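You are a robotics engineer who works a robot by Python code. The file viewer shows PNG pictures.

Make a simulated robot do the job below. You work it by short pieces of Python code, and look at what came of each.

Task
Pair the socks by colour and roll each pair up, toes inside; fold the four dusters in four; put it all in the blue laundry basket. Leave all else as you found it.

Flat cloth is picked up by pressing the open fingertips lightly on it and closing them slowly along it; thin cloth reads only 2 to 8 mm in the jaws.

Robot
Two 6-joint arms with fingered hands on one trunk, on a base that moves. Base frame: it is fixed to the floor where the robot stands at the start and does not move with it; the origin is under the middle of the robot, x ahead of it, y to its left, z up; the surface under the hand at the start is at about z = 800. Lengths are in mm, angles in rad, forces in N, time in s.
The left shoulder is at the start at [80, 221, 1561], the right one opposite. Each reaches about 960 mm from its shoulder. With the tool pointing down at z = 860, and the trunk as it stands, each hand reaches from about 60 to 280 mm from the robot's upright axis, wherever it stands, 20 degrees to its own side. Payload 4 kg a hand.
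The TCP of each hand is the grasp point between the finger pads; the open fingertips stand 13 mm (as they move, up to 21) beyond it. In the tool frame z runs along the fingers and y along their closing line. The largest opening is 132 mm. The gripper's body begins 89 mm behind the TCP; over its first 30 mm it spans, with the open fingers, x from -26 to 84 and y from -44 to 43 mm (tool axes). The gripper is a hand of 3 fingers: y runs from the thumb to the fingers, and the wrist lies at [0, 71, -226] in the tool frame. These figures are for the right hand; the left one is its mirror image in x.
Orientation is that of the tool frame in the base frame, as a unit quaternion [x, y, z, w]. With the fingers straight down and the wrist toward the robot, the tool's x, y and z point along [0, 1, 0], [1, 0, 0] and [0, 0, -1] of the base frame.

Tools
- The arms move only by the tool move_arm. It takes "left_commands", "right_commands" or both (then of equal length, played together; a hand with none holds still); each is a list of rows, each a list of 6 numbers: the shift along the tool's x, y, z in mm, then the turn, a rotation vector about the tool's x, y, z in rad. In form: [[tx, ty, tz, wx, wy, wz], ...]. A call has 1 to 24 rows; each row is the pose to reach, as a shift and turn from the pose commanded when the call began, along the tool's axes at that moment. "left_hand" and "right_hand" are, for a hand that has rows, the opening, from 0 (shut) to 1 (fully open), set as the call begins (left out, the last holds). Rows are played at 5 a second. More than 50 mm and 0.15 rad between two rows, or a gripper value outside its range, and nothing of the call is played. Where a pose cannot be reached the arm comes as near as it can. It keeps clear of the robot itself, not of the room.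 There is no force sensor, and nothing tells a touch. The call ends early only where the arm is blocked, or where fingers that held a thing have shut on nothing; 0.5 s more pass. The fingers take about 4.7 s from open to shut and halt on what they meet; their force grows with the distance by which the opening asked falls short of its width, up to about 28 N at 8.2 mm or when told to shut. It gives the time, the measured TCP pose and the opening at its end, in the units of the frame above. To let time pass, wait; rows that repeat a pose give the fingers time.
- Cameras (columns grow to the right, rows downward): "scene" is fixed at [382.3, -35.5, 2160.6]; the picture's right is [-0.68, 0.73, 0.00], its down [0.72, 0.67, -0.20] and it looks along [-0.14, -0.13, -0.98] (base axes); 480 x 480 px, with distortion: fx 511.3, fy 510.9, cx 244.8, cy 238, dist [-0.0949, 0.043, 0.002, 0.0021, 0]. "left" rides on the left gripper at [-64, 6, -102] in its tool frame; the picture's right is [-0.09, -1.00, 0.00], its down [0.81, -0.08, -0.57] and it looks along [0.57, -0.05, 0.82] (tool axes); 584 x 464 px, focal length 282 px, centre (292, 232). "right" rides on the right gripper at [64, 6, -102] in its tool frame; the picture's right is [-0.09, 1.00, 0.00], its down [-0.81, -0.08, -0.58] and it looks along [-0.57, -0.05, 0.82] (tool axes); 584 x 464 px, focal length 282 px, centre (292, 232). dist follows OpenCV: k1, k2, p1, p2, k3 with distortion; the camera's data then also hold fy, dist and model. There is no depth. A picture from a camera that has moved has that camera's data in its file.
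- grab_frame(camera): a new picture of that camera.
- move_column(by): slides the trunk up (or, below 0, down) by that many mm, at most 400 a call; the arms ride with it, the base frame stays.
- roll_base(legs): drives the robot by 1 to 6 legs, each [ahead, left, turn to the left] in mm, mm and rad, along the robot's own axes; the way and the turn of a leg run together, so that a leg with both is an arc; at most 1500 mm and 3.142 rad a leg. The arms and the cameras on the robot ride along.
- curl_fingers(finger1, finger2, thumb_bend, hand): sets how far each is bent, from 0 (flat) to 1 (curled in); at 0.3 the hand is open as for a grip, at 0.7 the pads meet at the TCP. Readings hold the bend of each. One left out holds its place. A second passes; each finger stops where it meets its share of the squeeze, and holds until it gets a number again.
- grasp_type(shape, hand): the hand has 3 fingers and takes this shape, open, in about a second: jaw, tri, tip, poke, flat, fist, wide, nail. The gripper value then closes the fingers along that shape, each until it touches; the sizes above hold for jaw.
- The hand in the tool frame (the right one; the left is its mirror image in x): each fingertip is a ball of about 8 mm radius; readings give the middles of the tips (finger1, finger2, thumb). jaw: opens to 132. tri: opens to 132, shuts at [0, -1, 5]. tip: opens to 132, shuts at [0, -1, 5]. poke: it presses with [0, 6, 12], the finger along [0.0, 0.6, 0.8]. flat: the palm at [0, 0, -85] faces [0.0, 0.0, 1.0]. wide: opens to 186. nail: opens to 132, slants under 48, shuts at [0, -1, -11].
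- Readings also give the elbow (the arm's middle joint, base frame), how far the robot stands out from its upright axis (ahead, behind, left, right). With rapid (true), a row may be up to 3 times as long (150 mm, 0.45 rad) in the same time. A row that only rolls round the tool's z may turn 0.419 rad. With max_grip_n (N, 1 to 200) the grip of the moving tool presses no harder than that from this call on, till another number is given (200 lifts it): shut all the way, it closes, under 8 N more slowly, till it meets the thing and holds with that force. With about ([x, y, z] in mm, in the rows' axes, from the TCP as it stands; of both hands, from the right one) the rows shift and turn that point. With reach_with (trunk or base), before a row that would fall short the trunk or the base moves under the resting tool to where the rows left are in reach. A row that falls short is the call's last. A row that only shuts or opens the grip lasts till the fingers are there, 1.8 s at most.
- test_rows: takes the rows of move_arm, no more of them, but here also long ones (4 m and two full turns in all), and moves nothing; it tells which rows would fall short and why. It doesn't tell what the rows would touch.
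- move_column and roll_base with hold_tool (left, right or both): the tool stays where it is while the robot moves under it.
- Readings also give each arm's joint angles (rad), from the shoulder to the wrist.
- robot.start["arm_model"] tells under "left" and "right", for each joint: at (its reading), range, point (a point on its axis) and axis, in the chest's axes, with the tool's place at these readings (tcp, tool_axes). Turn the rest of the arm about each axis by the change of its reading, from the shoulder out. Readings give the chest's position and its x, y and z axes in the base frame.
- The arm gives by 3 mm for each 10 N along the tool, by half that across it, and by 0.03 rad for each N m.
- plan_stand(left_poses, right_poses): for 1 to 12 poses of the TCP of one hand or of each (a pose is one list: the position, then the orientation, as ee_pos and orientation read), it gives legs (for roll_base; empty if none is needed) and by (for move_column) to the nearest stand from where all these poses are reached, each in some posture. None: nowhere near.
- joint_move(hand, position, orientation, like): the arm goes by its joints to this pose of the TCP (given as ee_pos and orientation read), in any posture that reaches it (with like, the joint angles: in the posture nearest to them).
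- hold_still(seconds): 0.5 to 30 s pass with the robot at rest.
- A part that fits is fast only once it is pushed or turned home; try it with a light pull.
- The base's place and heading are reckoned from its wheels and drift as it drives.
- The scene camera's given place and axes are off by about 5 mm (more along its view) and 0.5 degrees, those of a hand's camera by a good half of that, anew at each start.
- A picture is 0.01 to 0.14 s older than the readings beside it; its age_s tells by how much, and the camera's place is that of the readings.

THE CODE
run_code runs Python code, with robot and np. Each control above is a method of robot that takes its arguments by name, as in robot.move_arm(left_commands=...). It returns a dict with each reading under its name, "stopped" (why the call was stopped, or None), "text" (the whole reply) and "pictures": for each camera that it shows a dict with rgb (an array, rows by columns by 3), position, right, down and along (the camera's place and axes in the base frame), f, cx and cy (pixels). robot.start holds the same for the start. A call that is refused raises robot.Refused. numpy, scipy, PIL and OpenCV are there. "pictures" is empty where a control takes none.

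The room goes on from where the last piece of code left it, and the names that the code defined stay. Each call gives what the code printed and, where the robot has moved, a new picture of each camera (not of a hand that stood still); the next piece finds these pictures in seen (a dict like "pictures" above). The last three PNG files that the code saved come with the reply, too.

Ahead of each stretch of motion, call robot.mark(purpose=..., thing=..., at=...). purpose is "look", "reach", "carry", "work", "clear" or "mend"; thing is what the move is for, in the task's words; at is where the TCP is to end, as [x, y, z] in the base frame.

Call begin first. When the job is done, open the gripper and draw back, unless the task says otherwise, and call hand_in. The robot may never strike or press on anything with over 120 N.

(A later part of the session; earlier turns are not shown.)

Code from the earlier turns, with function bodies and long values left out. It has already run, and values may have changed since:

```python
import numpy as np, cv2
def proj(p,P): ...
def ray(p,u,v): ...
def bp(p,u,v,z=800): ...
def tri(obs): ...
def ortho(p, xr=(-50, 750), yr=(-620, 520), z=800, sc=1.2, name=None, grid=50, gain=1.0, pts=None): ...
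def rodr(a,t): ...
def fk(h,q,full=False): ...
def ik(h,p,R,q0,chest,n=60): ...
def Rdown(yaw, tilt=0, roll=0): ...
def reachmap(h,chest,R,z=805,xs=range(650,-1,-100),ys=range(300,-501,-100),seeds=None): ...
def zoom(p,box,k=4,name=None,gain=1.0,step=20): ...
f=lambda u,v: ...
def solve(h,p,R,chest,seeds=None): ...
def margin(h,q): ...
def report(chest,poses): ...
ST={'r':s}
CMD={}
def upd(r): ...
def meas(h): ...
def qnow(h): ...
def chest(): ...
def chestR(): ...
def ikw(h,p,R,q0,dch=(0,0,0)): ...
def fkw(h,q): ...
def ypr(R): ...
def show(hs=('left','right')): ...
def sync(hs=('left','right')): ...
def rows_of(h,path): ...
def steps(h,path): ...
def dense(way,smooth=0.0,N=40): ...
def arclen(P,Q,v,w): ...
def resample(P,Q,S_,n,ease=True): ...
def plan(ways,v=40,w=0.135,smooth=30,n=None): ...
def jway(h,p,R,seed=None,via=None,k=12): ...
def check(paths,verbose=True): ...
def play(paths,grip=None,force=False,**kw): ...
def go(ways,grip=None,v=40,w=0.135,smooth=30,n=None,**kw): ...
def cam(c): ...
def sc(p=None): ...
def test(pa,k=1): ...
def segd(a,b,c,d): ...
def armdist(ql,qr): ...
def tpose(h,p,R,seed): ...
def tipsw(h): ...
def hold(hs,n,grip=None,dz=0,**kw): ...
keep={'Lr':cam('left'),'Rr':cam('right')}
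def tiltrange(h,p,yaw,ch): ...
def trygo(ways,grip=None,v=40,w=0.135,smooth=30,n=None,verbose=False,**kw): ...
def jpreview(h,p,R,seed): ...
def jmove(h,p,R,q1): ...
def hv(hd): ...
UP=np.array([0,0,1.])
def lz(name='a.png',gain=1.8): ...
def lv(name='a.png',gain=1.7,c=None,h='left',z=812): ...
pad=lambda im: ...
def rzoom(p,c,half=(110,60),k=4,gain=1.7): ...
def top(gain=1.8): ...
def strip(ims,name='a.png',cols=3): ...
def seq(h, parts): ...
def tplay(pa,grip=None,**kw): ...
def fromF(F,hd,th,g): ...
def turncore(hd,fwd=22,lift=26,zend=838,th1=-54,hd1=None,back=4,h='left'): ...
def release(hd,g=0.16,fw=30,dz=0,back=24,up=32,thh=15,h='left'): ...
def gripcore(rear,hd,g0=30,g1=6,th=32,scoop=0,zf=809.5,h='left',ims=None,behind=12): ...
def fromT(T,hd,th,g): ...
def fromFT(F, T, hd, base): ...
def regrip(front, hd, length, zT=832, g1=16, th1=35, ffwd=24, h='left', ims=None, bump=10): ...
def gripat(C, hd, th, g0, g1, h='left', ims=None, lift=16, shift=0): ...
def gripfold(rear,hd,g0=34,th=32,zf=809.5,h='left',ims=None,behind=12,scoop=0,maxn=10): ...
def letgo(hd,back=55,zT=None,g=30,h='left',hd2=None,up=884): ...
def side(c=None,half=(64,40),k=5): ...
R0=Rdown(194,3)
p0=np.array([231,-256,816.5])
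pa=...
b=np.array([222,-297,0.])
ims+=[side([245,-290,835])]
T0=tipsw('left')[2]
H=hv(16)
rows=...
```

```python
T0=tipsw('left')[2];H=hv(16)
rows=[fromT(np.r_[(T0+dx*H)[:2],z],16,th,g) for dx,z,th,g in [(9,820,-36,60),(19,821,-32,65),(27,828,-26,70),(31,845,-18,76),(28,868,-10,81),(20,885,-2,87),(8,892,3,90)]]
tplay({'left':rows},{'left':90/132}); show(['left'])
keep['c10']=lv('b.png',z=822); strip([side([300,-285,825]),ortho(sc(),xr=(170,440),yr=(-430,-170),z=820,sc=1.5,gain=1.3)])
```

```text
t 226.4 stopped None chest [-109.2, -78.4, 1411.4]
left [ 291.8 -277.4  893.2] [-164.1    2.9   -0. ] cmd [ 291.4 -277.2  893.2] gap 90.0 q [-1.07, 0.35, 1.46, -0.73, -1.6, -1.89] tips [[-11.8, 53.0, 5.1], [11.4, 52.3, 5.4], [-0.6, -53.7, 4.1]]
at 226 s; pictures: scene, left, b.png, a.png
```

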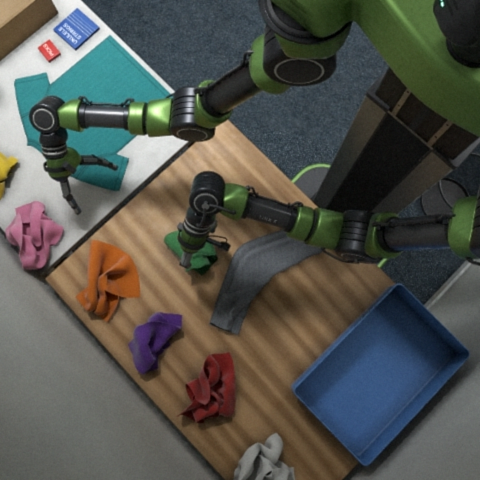

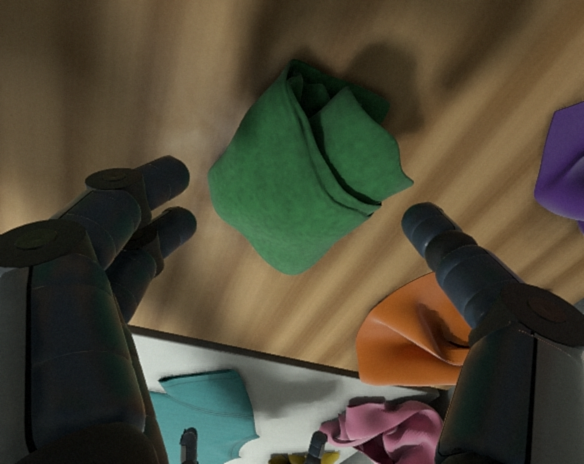

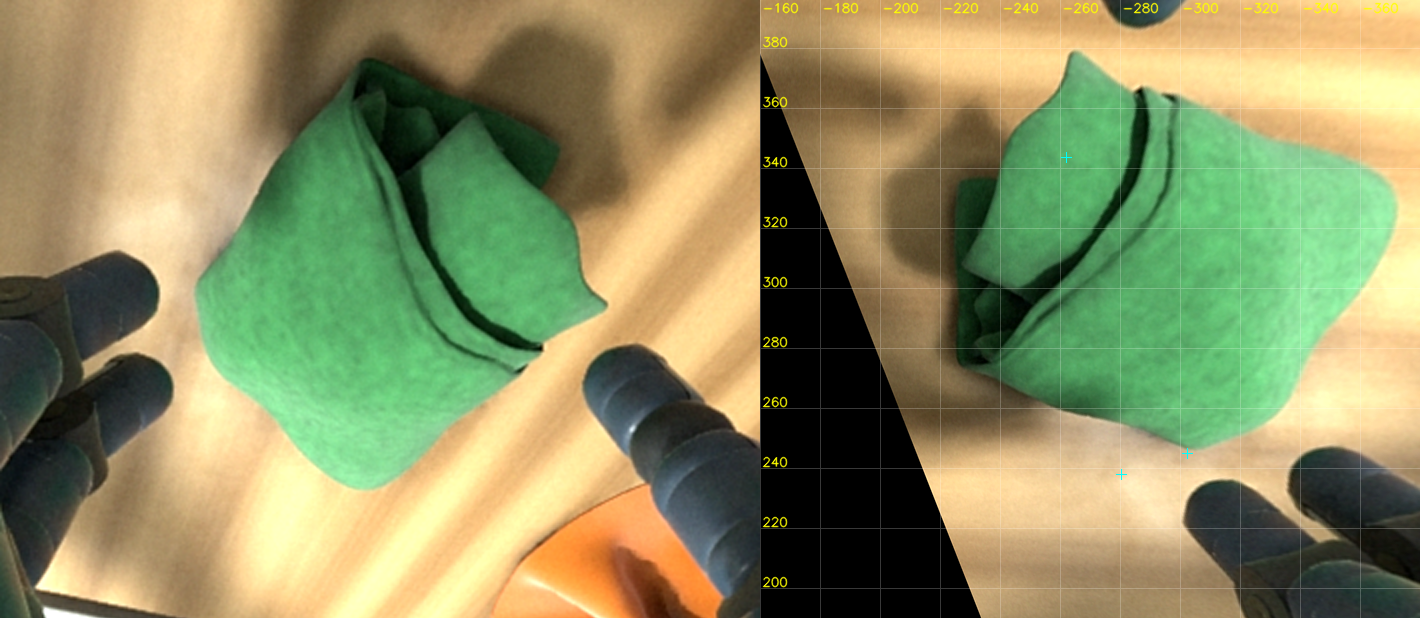

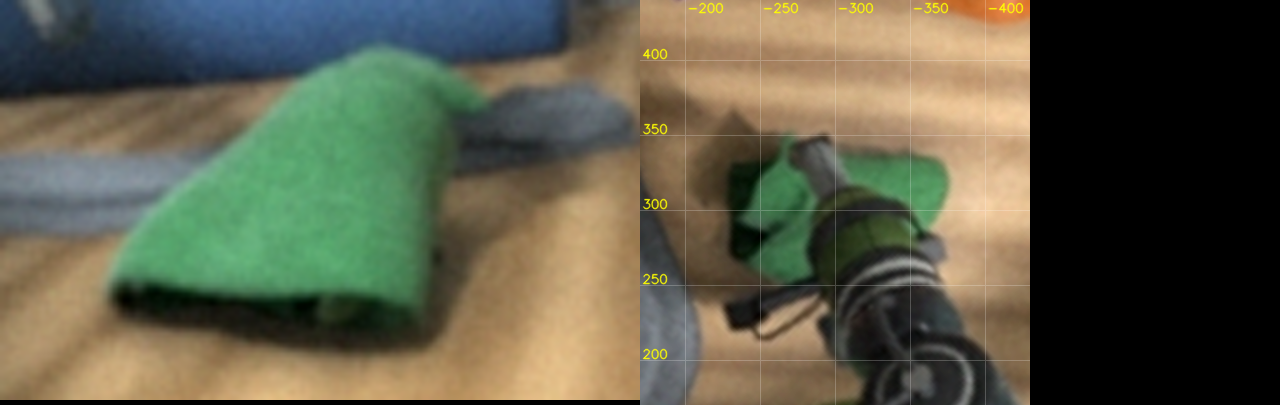

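```python
robot.mark(purpose='reach',thing='grey socks, toes',at=[35,-85,818])
upd(robot.roll_base(legs=[[-95,10,0]])); sync(); print(ST['r']['robot x, y, heading'])
trygo({'left':[([120,-190,895],Rdown(170,3)),([30,-82,870],Rdown(152,6))]},grip={'left':30/132},smooth=60,verbose=True); show()
keep['g0']=lv('b.png',z=808); ortho(sc(),xr=(-30,450),yr=(-400,60),z=808,sc=1.4,gain=1.3,name='a.png');
```

```text
[-208.2, -61.4, -0.004]
left n 8 err 0.0@6 margin 0.33 dq 0.15 step 39 0.131 zmin 870 wrist xmax 106 ymax -38 zmin 1087 qend [-1.21, -0.47, 2.23, -0.55, -1.16, -2.35]
t 230.6 stopped None chest [-203.5, -66.8, 1411.4]
left [ 29.2 -82.4 869.8] [1.521e+02 6.000e+00 1.000e-01] cmd [ 30. -82. 870.] gap 30.8 q [-1.22, -0.48, 2.23, -0.55, -1.16, -2.34] tips [[-12.4, 23.4, 4.7], [12.3, 22.8, 5.2], [0.2, -24.3, 3.4]]
right [ 274.1 -580.2  867.2] [-172.3   -2.   -31.9] cmd [ 275.5 -580.3  866.7] gap 131.0 q [0.87, 0.48, 1.11, 0.83, -1.59, 2.37] tips [[11.8, 74.0, 4.8], [-11.8, 73.3, 5.1], [0.1, -75.7, 4.0]]
at 231 s; pictures: scene, right, left, b.png, a.png
```

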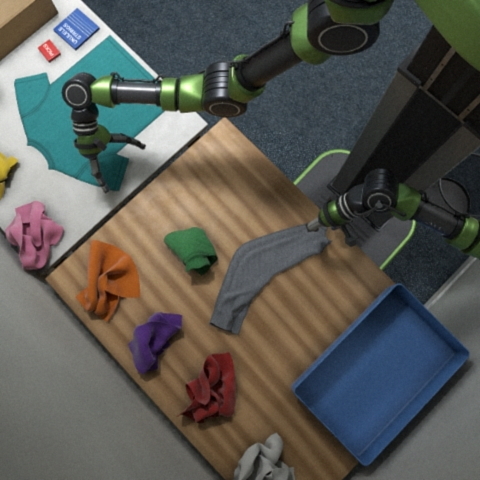

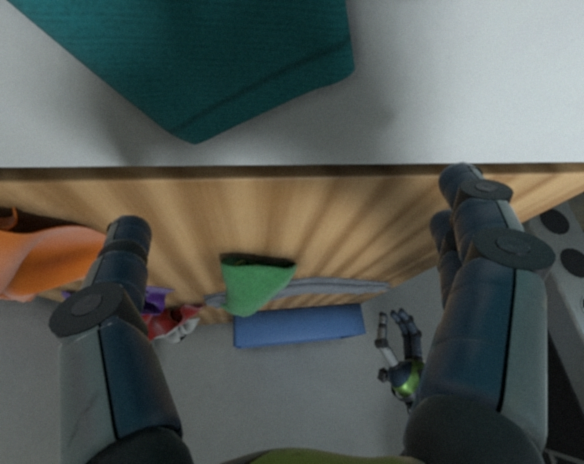

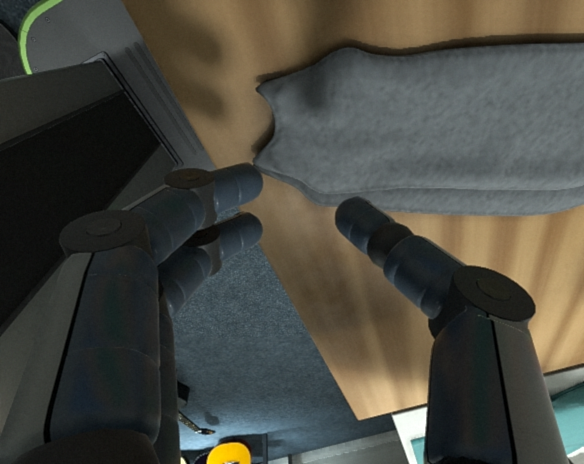

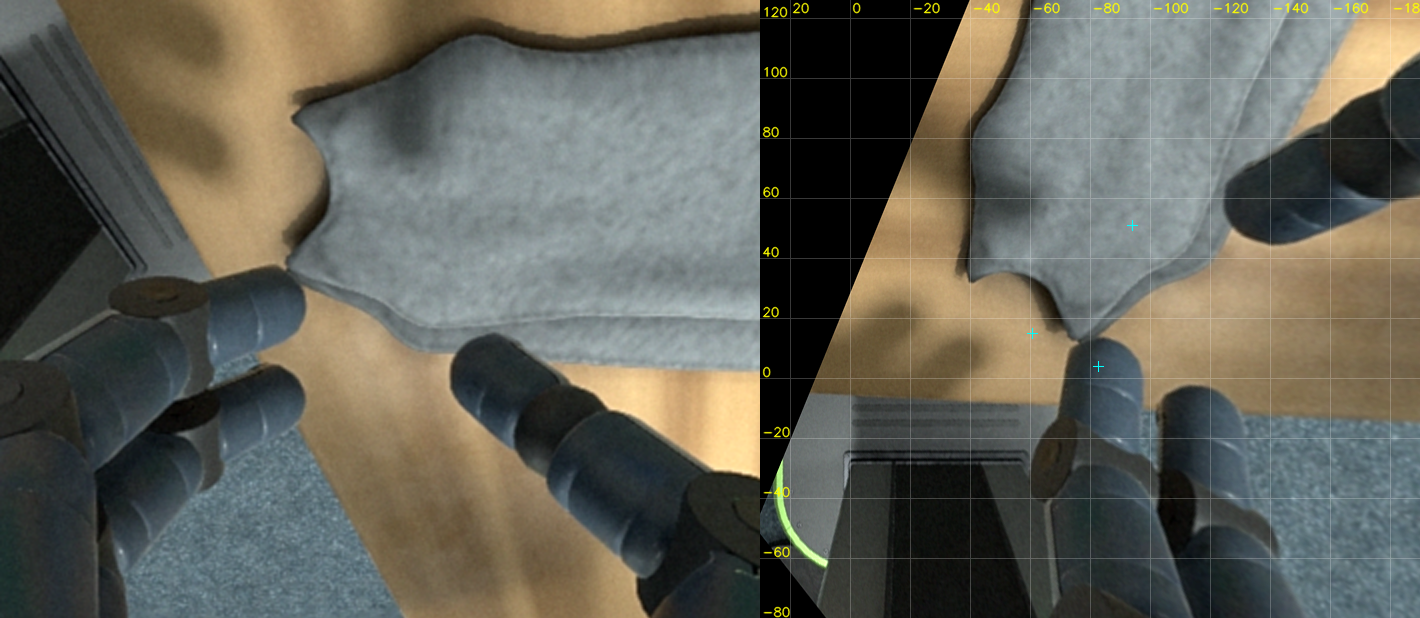

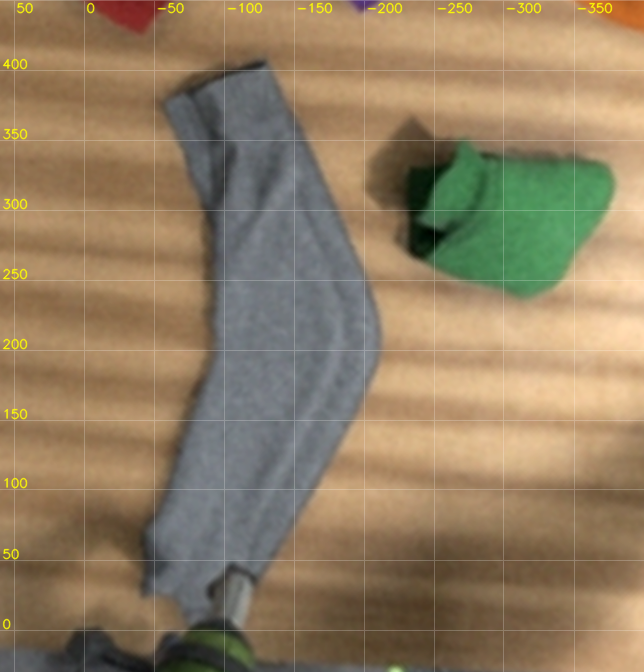

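```python
hd=-25;H=hv(hd);R0=Rdown(155,10)
p0,_=fromF([25,-73,811],hd,10,30)
ims=[]
if trygo({'left':[(p0-3*H+UP*22,R0),(p0,R0)]},v=16):
    p1=p0+12*H-2.5*UP
    play({'left':[(p0+(p1-p0)*min(1,(i+1)/5),R0) for i in range(6)]},{'left':0}); show(['left']); ims+=[top()]
    robot.mark(purpose='work',thing='grey socks, roll from the toes',at=(p1+85*H+18*UP).tolist())
    trygo({'left':[(p1+UP*24+4*H,Rdown(155,2)),(p1+UP*42+24*H,Rdown(155,-14)),(p1+UP*44+52*H,Rdown(155,-32))]},v=15,w=0.148,smooth=12); ims+=[side(),top()]
    trygo({'left':[(p1+UP*35+70*H,Rdown(155,-44)),(p1+UP*21+84*H,Rdown(155,-52))]},v=12,w=0.148,smooth=8); ims+=[side(),top()]
    show(['left']); strip(ims)
```

```text
t 234.5 stopped None chest [-204.1, -66.4, 1411.4]
left [ 54.6 -87.1 817.7] [ 1.552e+02  1.010e+01 -1.000e-01] cmd [ 55.6 -87.3 817.4] gap 0.0 q [-1.18, -0.46, 2.05, -0.68, -1.0, -2.18] tips [[-12.5, 6.9, 7.0], [11.5, 4.8, 6.3], [-0.1, -10.1, 6.0]]
t 238.2 stopped None chest [-202.4, -67.6, 1411.4]
left [ 130.2 -122.5  837.8] [155.3 -51.8  -0.4] cmd [ 131.7 -122.8  838.4] gap 0.0 q [-0.73, 0.33, 1.25, 0.06, -1.77, -2.84] tips [[-12.3, 5.8, 5.4], [11.6, 5.1, 5.8], [0.0, -7.5, 4.8]]
at 238 s; pictures: scene, left, a.png
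```

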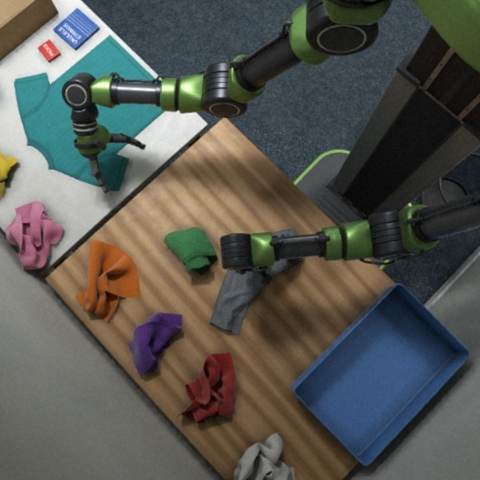

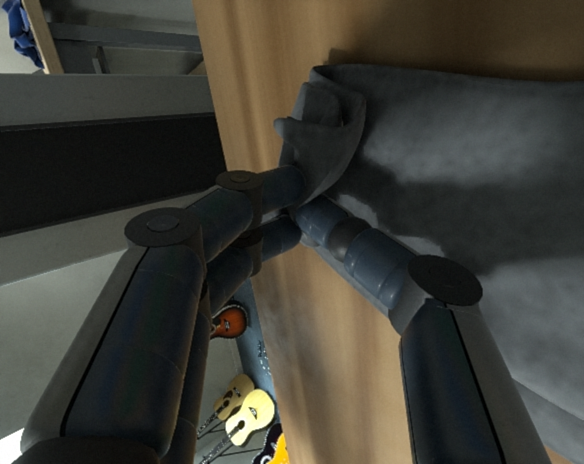

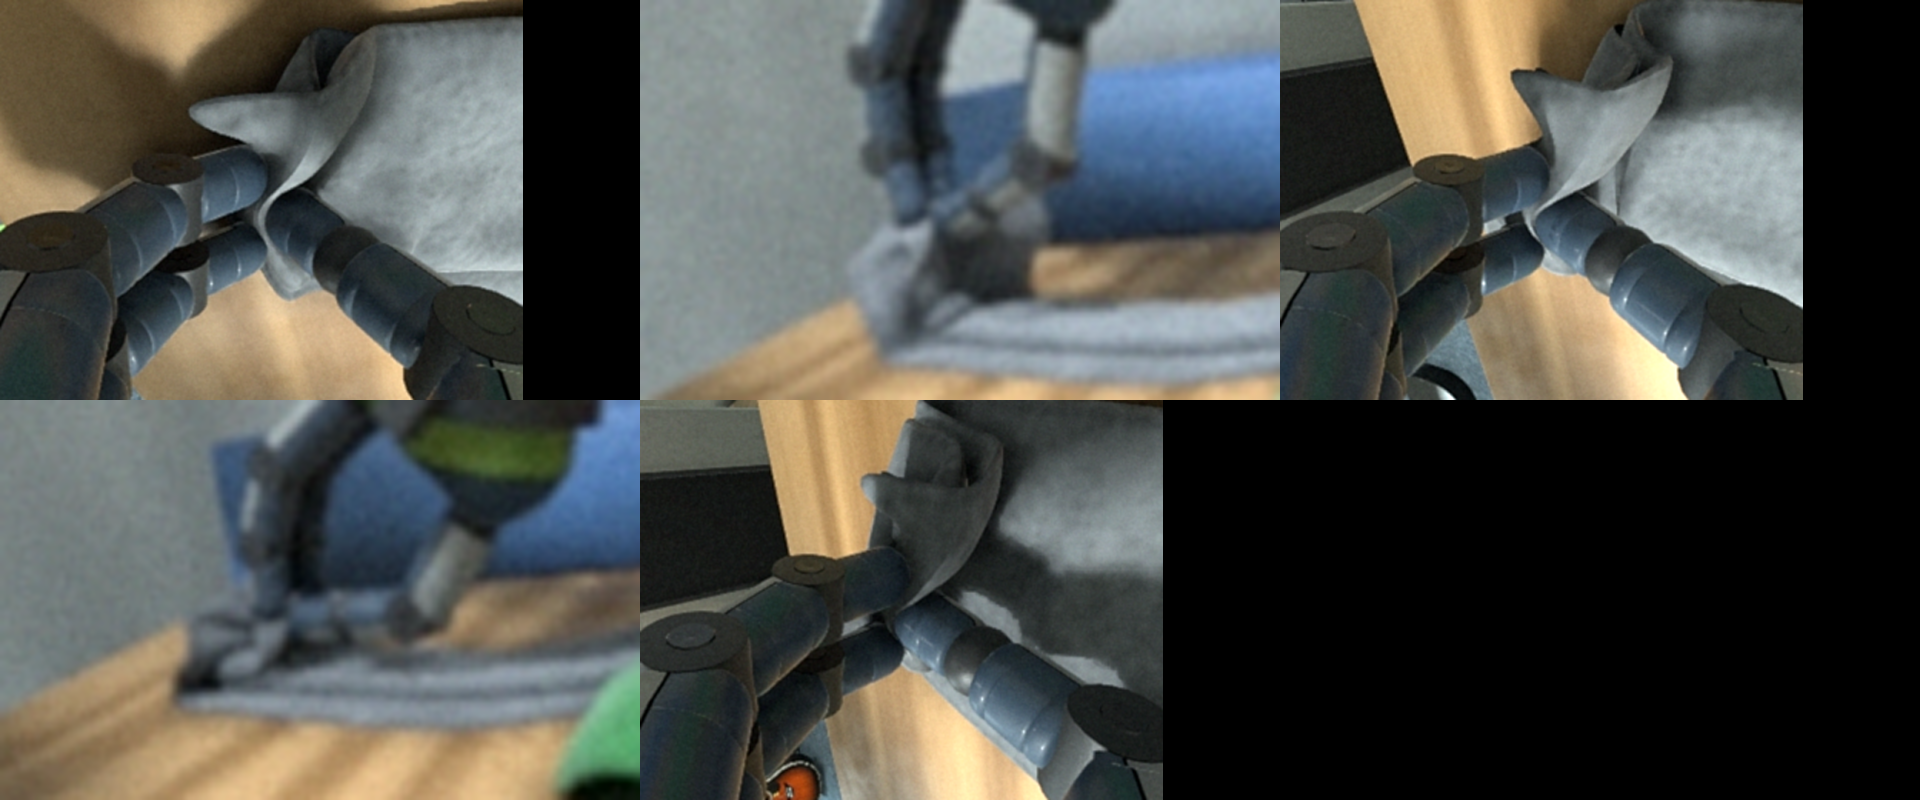

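```python
p2=CMD['left'][0].copy();H=hv(-25);Y=155
pa=seq('left',[('rows',[(p2+4*H-1*UP,Rdown(Y,-50)),(p2+9*H+1*UP,Rdown(Y,-45)),(p2+14*H+1*UP,Rdown(Y,-38)),(p2+20*H-1*UP,Rdown(Y,-30)),(p2+27*H-2*UP,Rdown(Y,-22)),(p2+33*H+2*UP,Rdown(Y,-14))]),
 ('way',[(p2+34*H+20*UP,Rdown(Y,-4)),(p2+12*H+28*UP,Rdown(Y+2,4))],dict(v=16,w=0.145,smooth=10))])
tplay({'left':pa},{'left':0.16}); show(['left'])
keep['g1']=lv('b.png',z=815); strip([side([120,-120,825])])
```

```text
t 240.8 stopped None chest [-203.0, -67.2, 1411.4]
left [ 142.  -128.1  865.4] [157.1   4.3  -0. ] cmd [ 142.6 -127.8  866.4] gap 22.5 q [-0.93, -0.18, 2.01, -0.4, -1.16, -2.58] tips [[-12.1, 19.2, 4.9], [12.0, 18.8, 5.3], [0.4, -20.0, 4.2]]
at 241 s; pictures: scene, left, b.png, a.png
```

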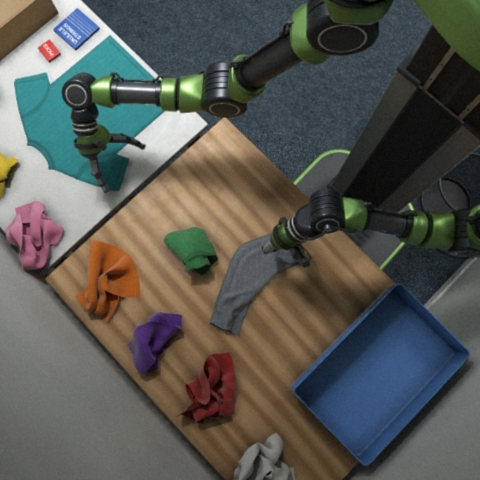

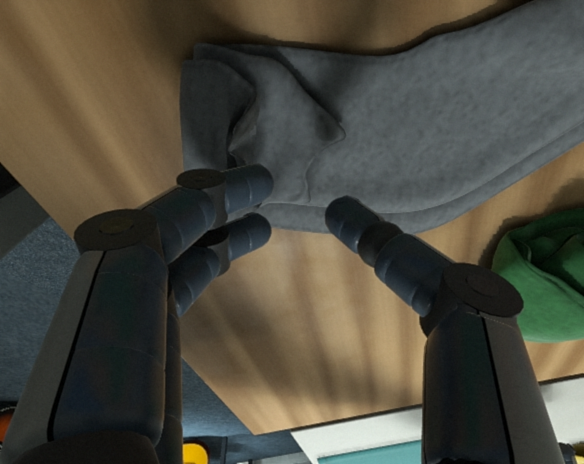

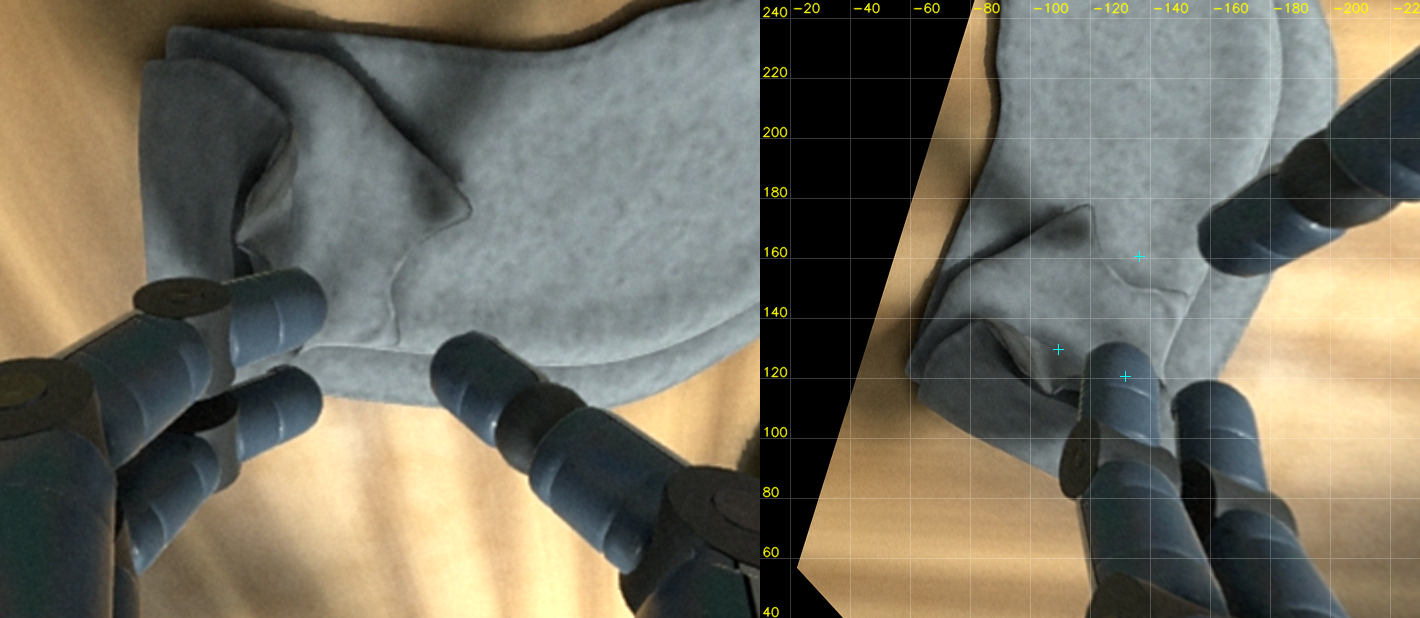

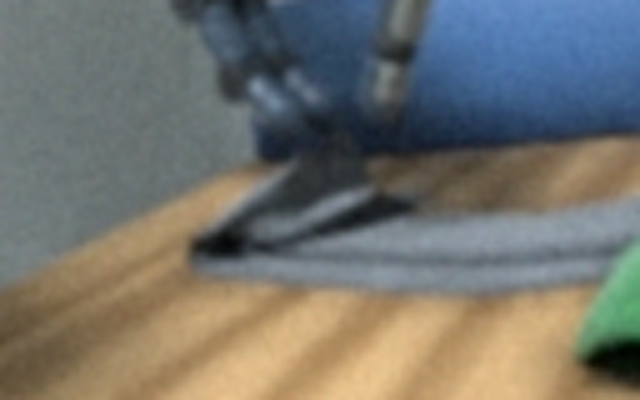

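```python
hd=-25;H=hv(hd);b=np.array([94,-105,0.])   # rear fold
Tn=tipsw('left')[2];print(Tn,(Tn-b)@H)
# thumb comes down on the toe tips, fingers open out behind the fold
th=7;g0=72
rows=[];gs=ST['r']['left_finger_gap']
T1=b+76*H+UP*820
for i in range(10):
    f=(i+1)/10; g=min(g0,gs+5.6*(i+0.5))
    T=Tn+(T1-Tn)*np.array([min(1,2*f),min(1,2*f),f**2.2])
    rows.append(fromT(T,hd,4+(th-4)*f,g))
ims=[]
if tplay({'left':rows},{'left':g0/132}):
    print(tipsw('left')); ims+=[side(b+35*H+UP*825),top()]
    F0=np.r_[((tipsw('left')[0]+tipsw('left')[1])/2)[:2],809.5];m=11
    rows=[fromF(F0+26*H*(i+1)/m,hd,th+(22-th)*((i+1)/m)**2,g0+(10-g0)*(i+1)/m) for i in range(m)]
    tplay({'left':rows},{'left':10/132}); show(['left']); ims+=[side(),top()]
    strip(ims,cols=2)
```

```text
[ 160.50149251 -136.36125531  862.70807954] 73.52465971261759
[array([ 86.6958232 , -89.97399362, 809.29835197]), array([  77.10294563, -111.20947189,  809.07216028]), array([ 161.92983196, -137.41886313,  821.16377587])]
t 246.3 stopped None chest [-203.6, -66.6, 1411.4]
left [ 113.3 -115.9  818.3] [1.553e+02 2.220e+01 1.000e-01] cmd [ 114.7 -115.9  819. ] gap 14.0 q [-1.12, -0.4, 1.93, -0.91, -0.79, -2.04] tips [[-12.2, 12.3, 3.4], [11.6, 11.9, 4.4], [-0.4, -9.9, 1.3]]
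at 246 s; pictures: scene, left, a.png
```

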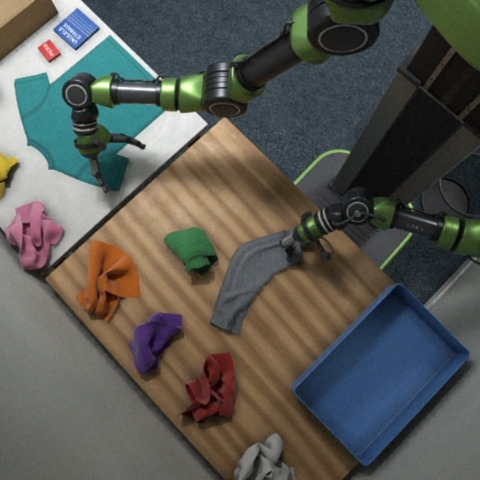

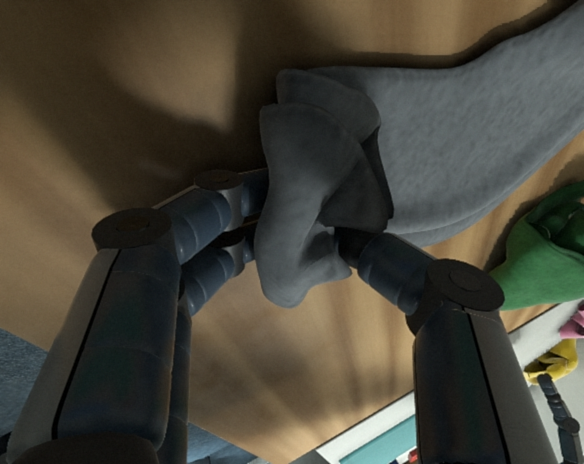

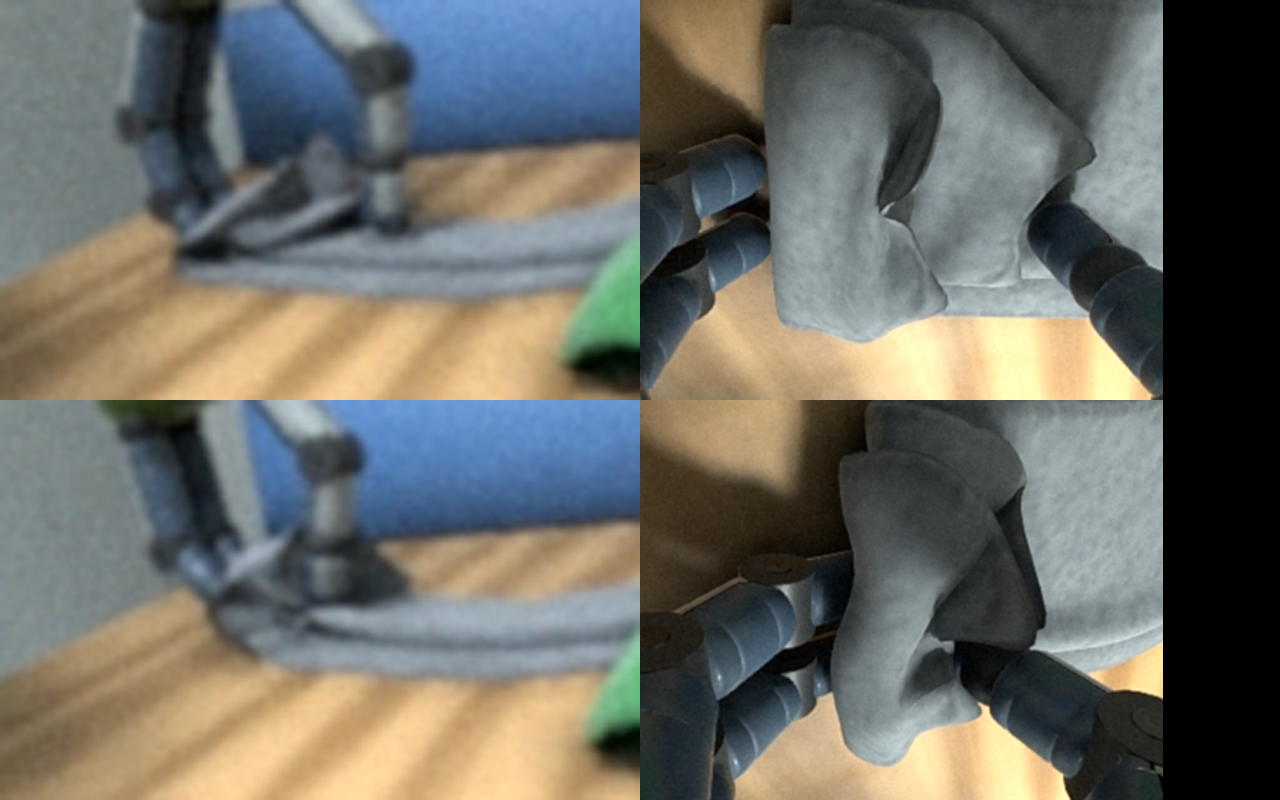

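```python
turncore(-25,fwd=30,lift=16,zend=835,back=0,th1=-52,hd1=-23); show(['left']); ims=[side(),top()]
T0=tipsw('left')[2];H=hv(-23);print(T0)
rows=[fromT(np.r_[(T0+dx*H)[:2],z],-23,th,g) for dx,z,th,g in [(2,823,-52,13),(6,823,-53,19),(12,823,-53,24),(19,823,-52,27),(27,823,-50,27),(35,823,-46,27),(43,823,-41,27),(51,824,-35,27)]]
tplay({'left':rows},{'left':27/132}); show(['left']); print(tipsw('left')); ims+=[side(),top()]
strip(ims,cols=2)
```

```text
t 249.1 stopped None chest [-202.5, -67.5, 1411.4]
left [ 141.2 -127.3  834.4] [157.2 -51.9  -0.2] cmd [ 142.3 -127.6  835. ] gap 10.2 q [-0.71, 0.37, 1.19, 0.06, -1.75, -2.83] tips [[-11.7, 14.3, 5.8], [11.9, 12.5, 5.6], [-0.3, -14.8, 4.1]]
[ 146.76777916 -129.30060241  820.22476014]
t 251.2 stopped None chest [-202.7, -67.5, 1411.4]
left [ 177.5 -142.9  839.8] [157.3 -34.9  -0.3] cmd [ 178.9 -142.9  840.2] gap 26.0 q [-0.72, 0.3, 1.4, -0.03, -1.6, -2.82] tips [[-11.2, 21.1, 6.0], [11.1, 21.7, 5.2], [0.4, -23.0, 4.0]]
[array([ 162.73944895, -124.54125807,  846.99254666]), array([ 154.02951996, -145.07441526,  847.89620188]), array([ 192.64572072, -149.65447454,  823.36393546])]
at 251 s; pictures: scene, left, a.png
```

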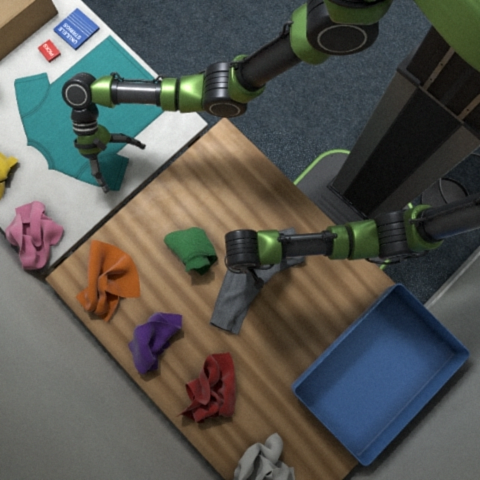

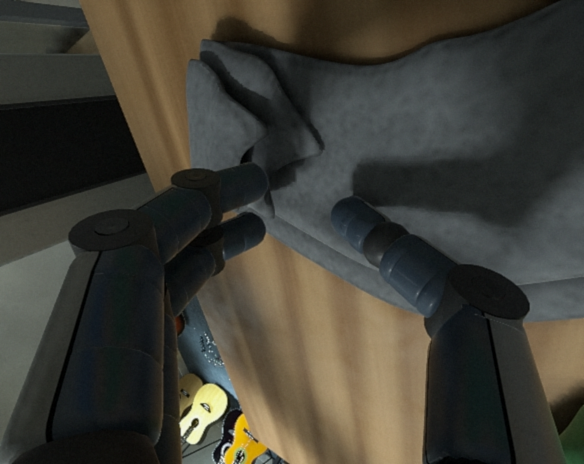

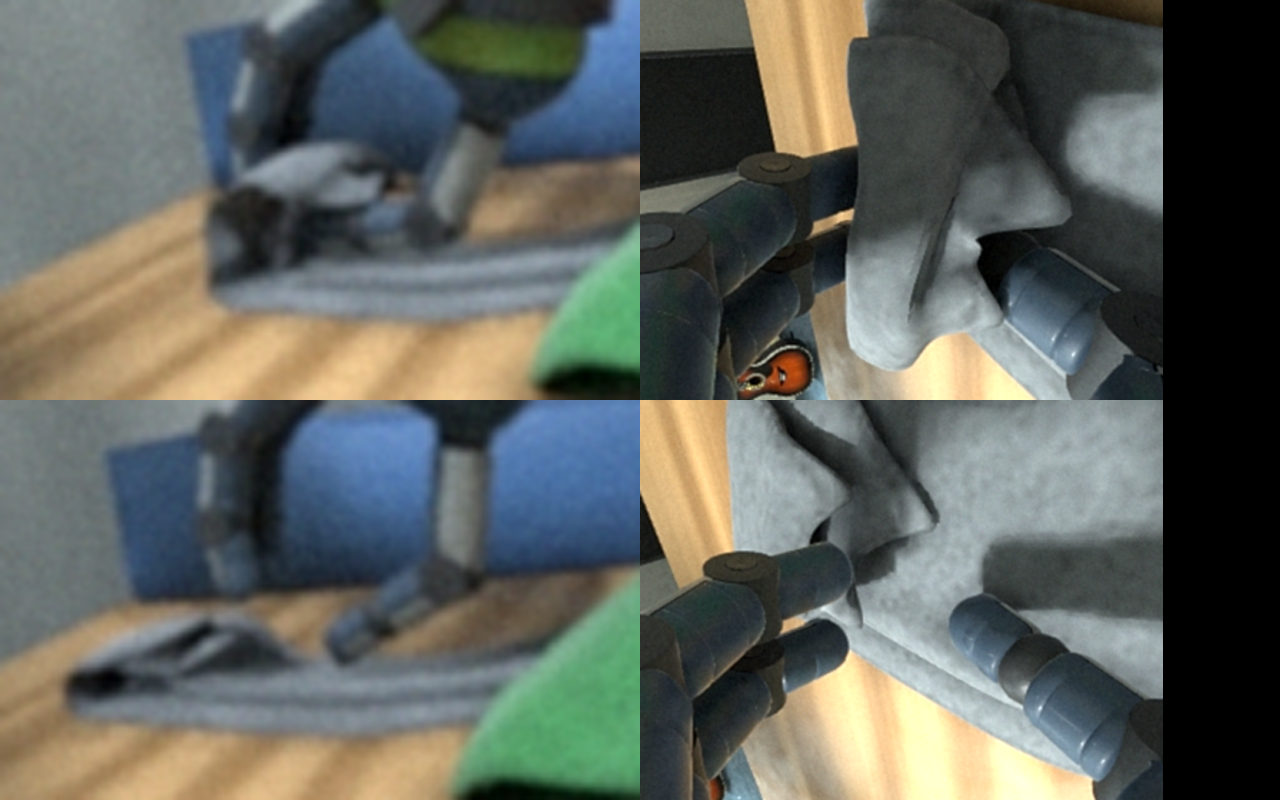

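```python
p2=CMD['left'][0].copy();H=hv(-23)
trygo({'left':[(p2+2*H+16*UP,Rdown(157,-22)),(p2-30*H+26*UP,Rdown(156,0)),(p2-76*H+20*UP,Rdown(155,22))]},v=20,w=0.148,smooth=16); show(['left'])
keep['g2']=lv('b.png',z=812); strip([side([130,-120,825])])
```

```text
t 253.5 stopped None chest [-203.4, -66.9, 1411.4]
left [ 108.3 -113.6  859.5] [ 1.551e+02  2.210e+01 -1.000e-01] cmd [ 108.9 -113.2  860.2] gap 26.0 q [-1.13, -0.42, 2.07, -0.84, -0.88, -2.15] tips [[-11.2, 21.1, 6.0], [11.1, 21.7, 5.2], [0.4, -23.0, 4.0]]
at 253 s; pictures: scene, left, b.png, a.png
```

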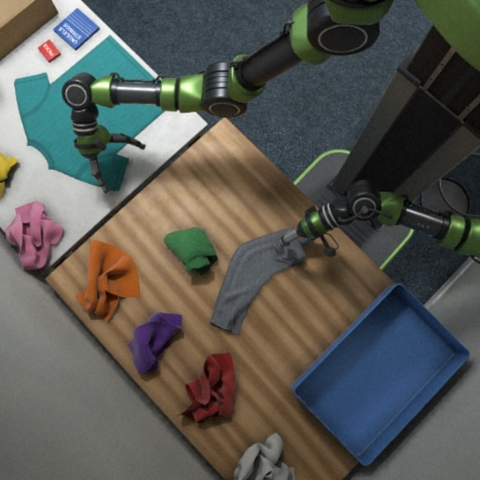

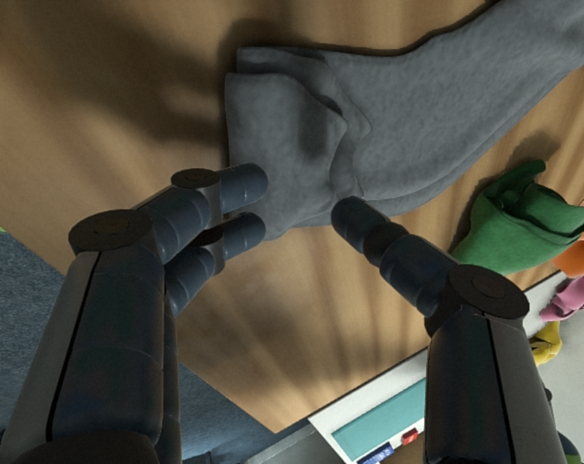

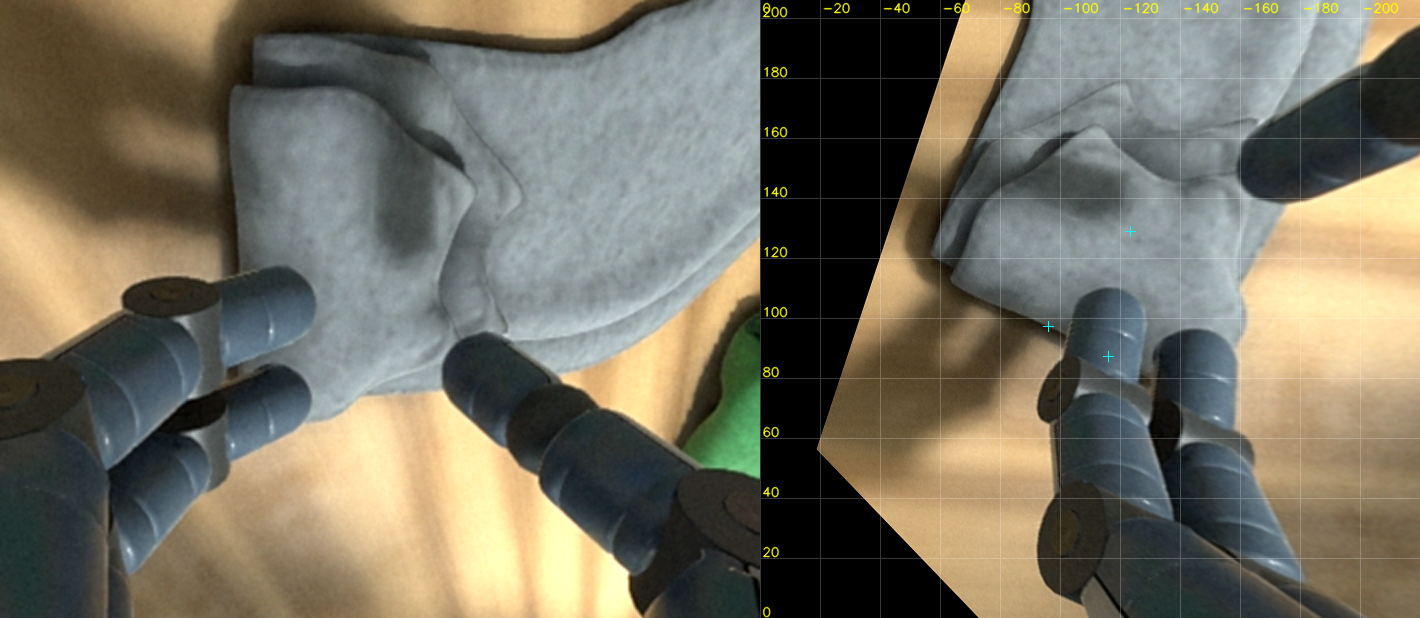

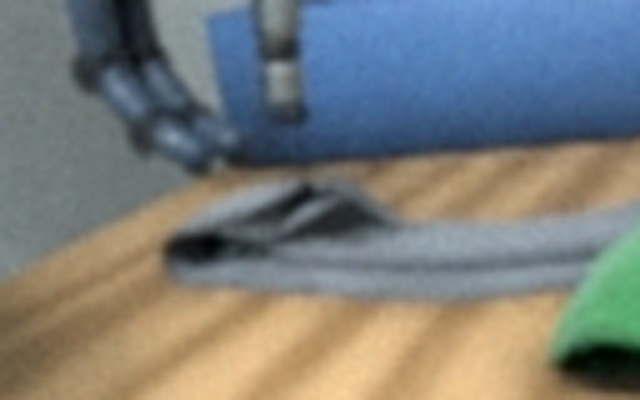

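```python
ims=[]
if gripfold([92,-107],-25,g0=32,th=30,ims=None,scoop=2):
    show(['left']);p1=CMD['left'][0].copy();H=hv(-24); ims+=[top()]
    trygo({'left':[(p1+UP*22+5*H,Rdown(155,14)),(p1+UP*42+20*H,Rdown(156,-12)),(p1+UP*50+42*H,Rdown(157,-40)),(p1+UP*46+54*H,Rdown(158,-60))]},v=16,w=0.148,smooth=12); ims+=[side(p1+45*H+25*UP),top()]
    show(['left']); strip(ims)
```

```text
t 256.6 stopped None chest [-203.7, -66.5, 1411.4]
left [  97.7 -110.3  818.2] [155.1  30.1  -0. ] cmd [  99.  -110.3  818.6] gap 0.0 q [-1.25, -0.46, 1.91, -1.22, -0.83, -1.72] tips [[-11.8, 7.4, 7.4], [11.5, 6.5, 6.5], [-0.4, -11.9, 5.3]]
t 260.5 stopped None chest [-202.3, -67.7, 1411.4]
left [ 147.3 -132.1  864.1] [157.8 -59.8   0.2] cmd [ 148.3 -132.2  864.6] gap 0.0 q [-0.69, 0.47, 1.06, 0.11, -1.85, -2.82] tips [[-11.8, 7.4, 7.4], [12.2, 7.3, 6.9], [-0.4, -8.7, 3.9]]
at 260 s; pictures: scene, left, a.png
```

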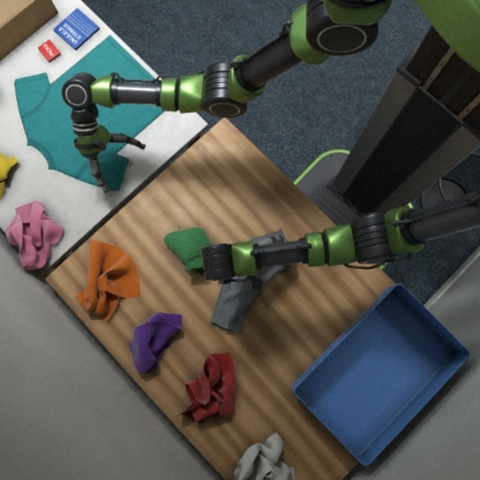

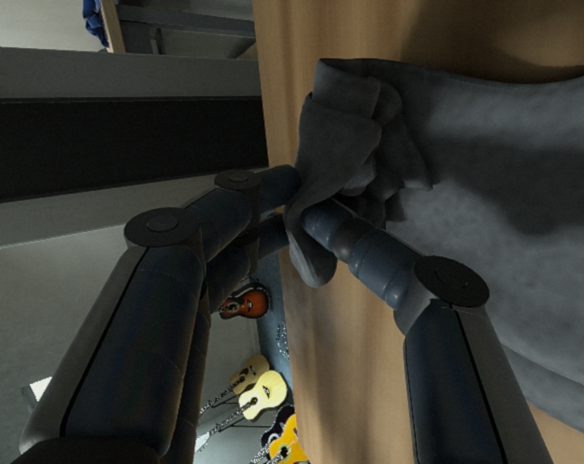

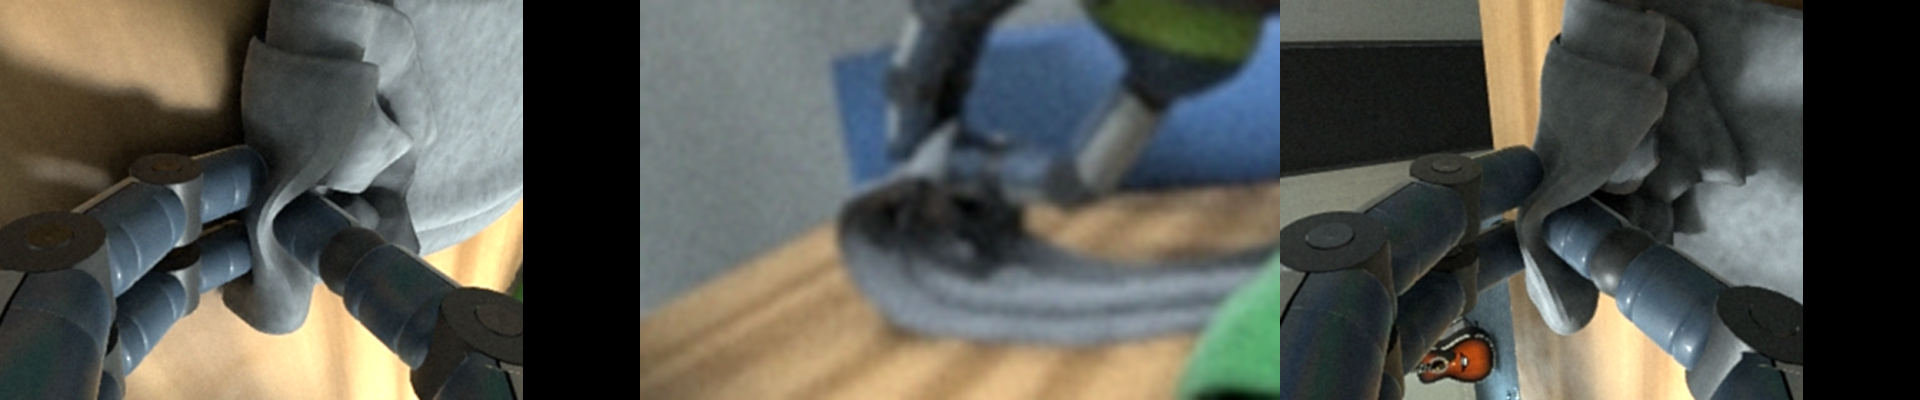

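```python
p1=CMD['left'][0].copy();H=hv(-20)
trygo({'left':[(p1+22*H-3*UP,Rdown(160,-60)),(p1+40*H-12*UP,Rdown(162,-59)),(p1+50*H-23*UP,Rdown(163,-56))]},v=11,w=0.148,smooth=10); ims=[side(p1+25*H-25*UP),top()]
show(['left']); strip(ims)
```

```text
t 262.3 stopped None chest [-202.0, -67.7, 1411.4]
left [ 194.3 -149.   842. ] [ 1.628e+02 -5.610e+01  1.000e-01] cmd [ 195.3 -149.3  841.6] gap 0.0 q [-0.64, 0.6, 0.8, 0.1, -1.66, -2.8] tips [[-11.8, 7.4, 7.4], [12.2, 7.3, 6.9], [-0.4, -8.7, 3.9]]
at 262 s; pictures: scene, left, a.png
```

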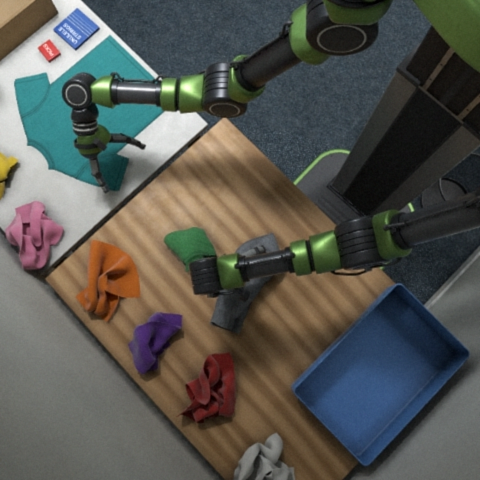

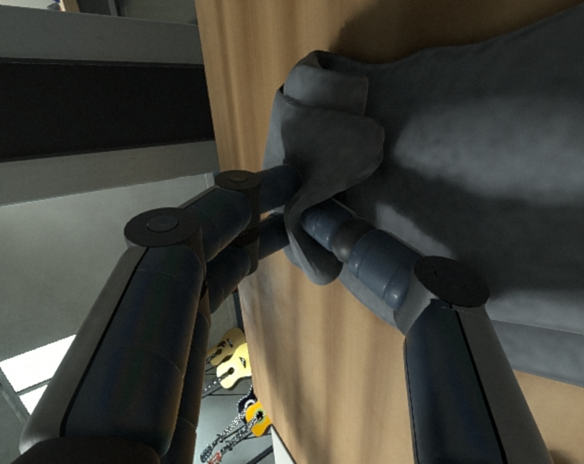

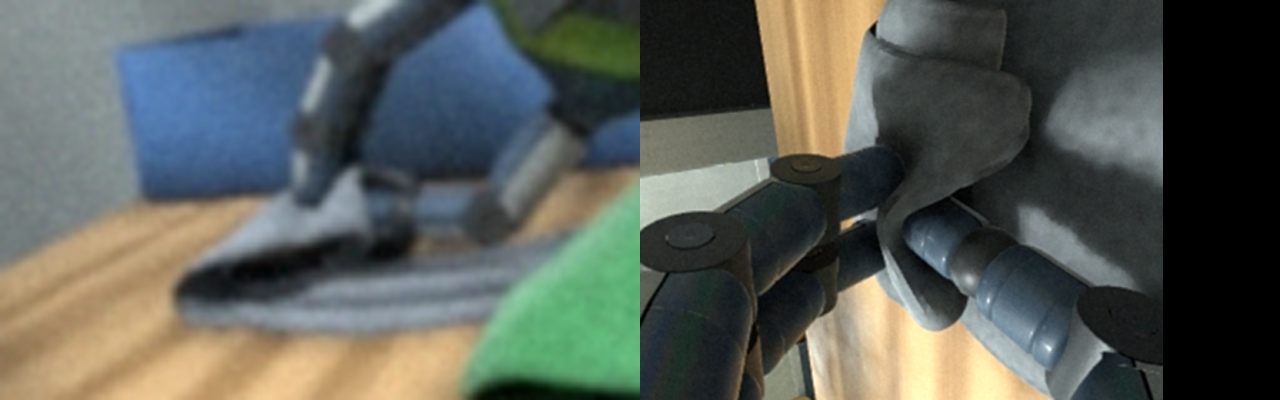

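```python
letgo(-17,back=62,zT=828,hd2=-14,up=878); show(['left'])
keep['g3']=lv('b.png',z=818); strip([side([165,-140,825])])
```

```text
t 265.8 stopped None chest [-203.3, -67.0, 1411.4]
left [ 147.1 -134.7  878. ] [ 1.66e+02  2.03e+01 -1.00e-01] cmd [ 148.3 -134.5  878. ] gap 34.0 q [-1.09, -0.26, 2.01, -0.83, -1.08, -2.15] tips [[-11.8, 25.1, 4.8], [11.3, 25.0, 5.4], [-0.7, -26.2, 4.2]]
at 266 s; pictures: scene, left, b.png, a.png
```

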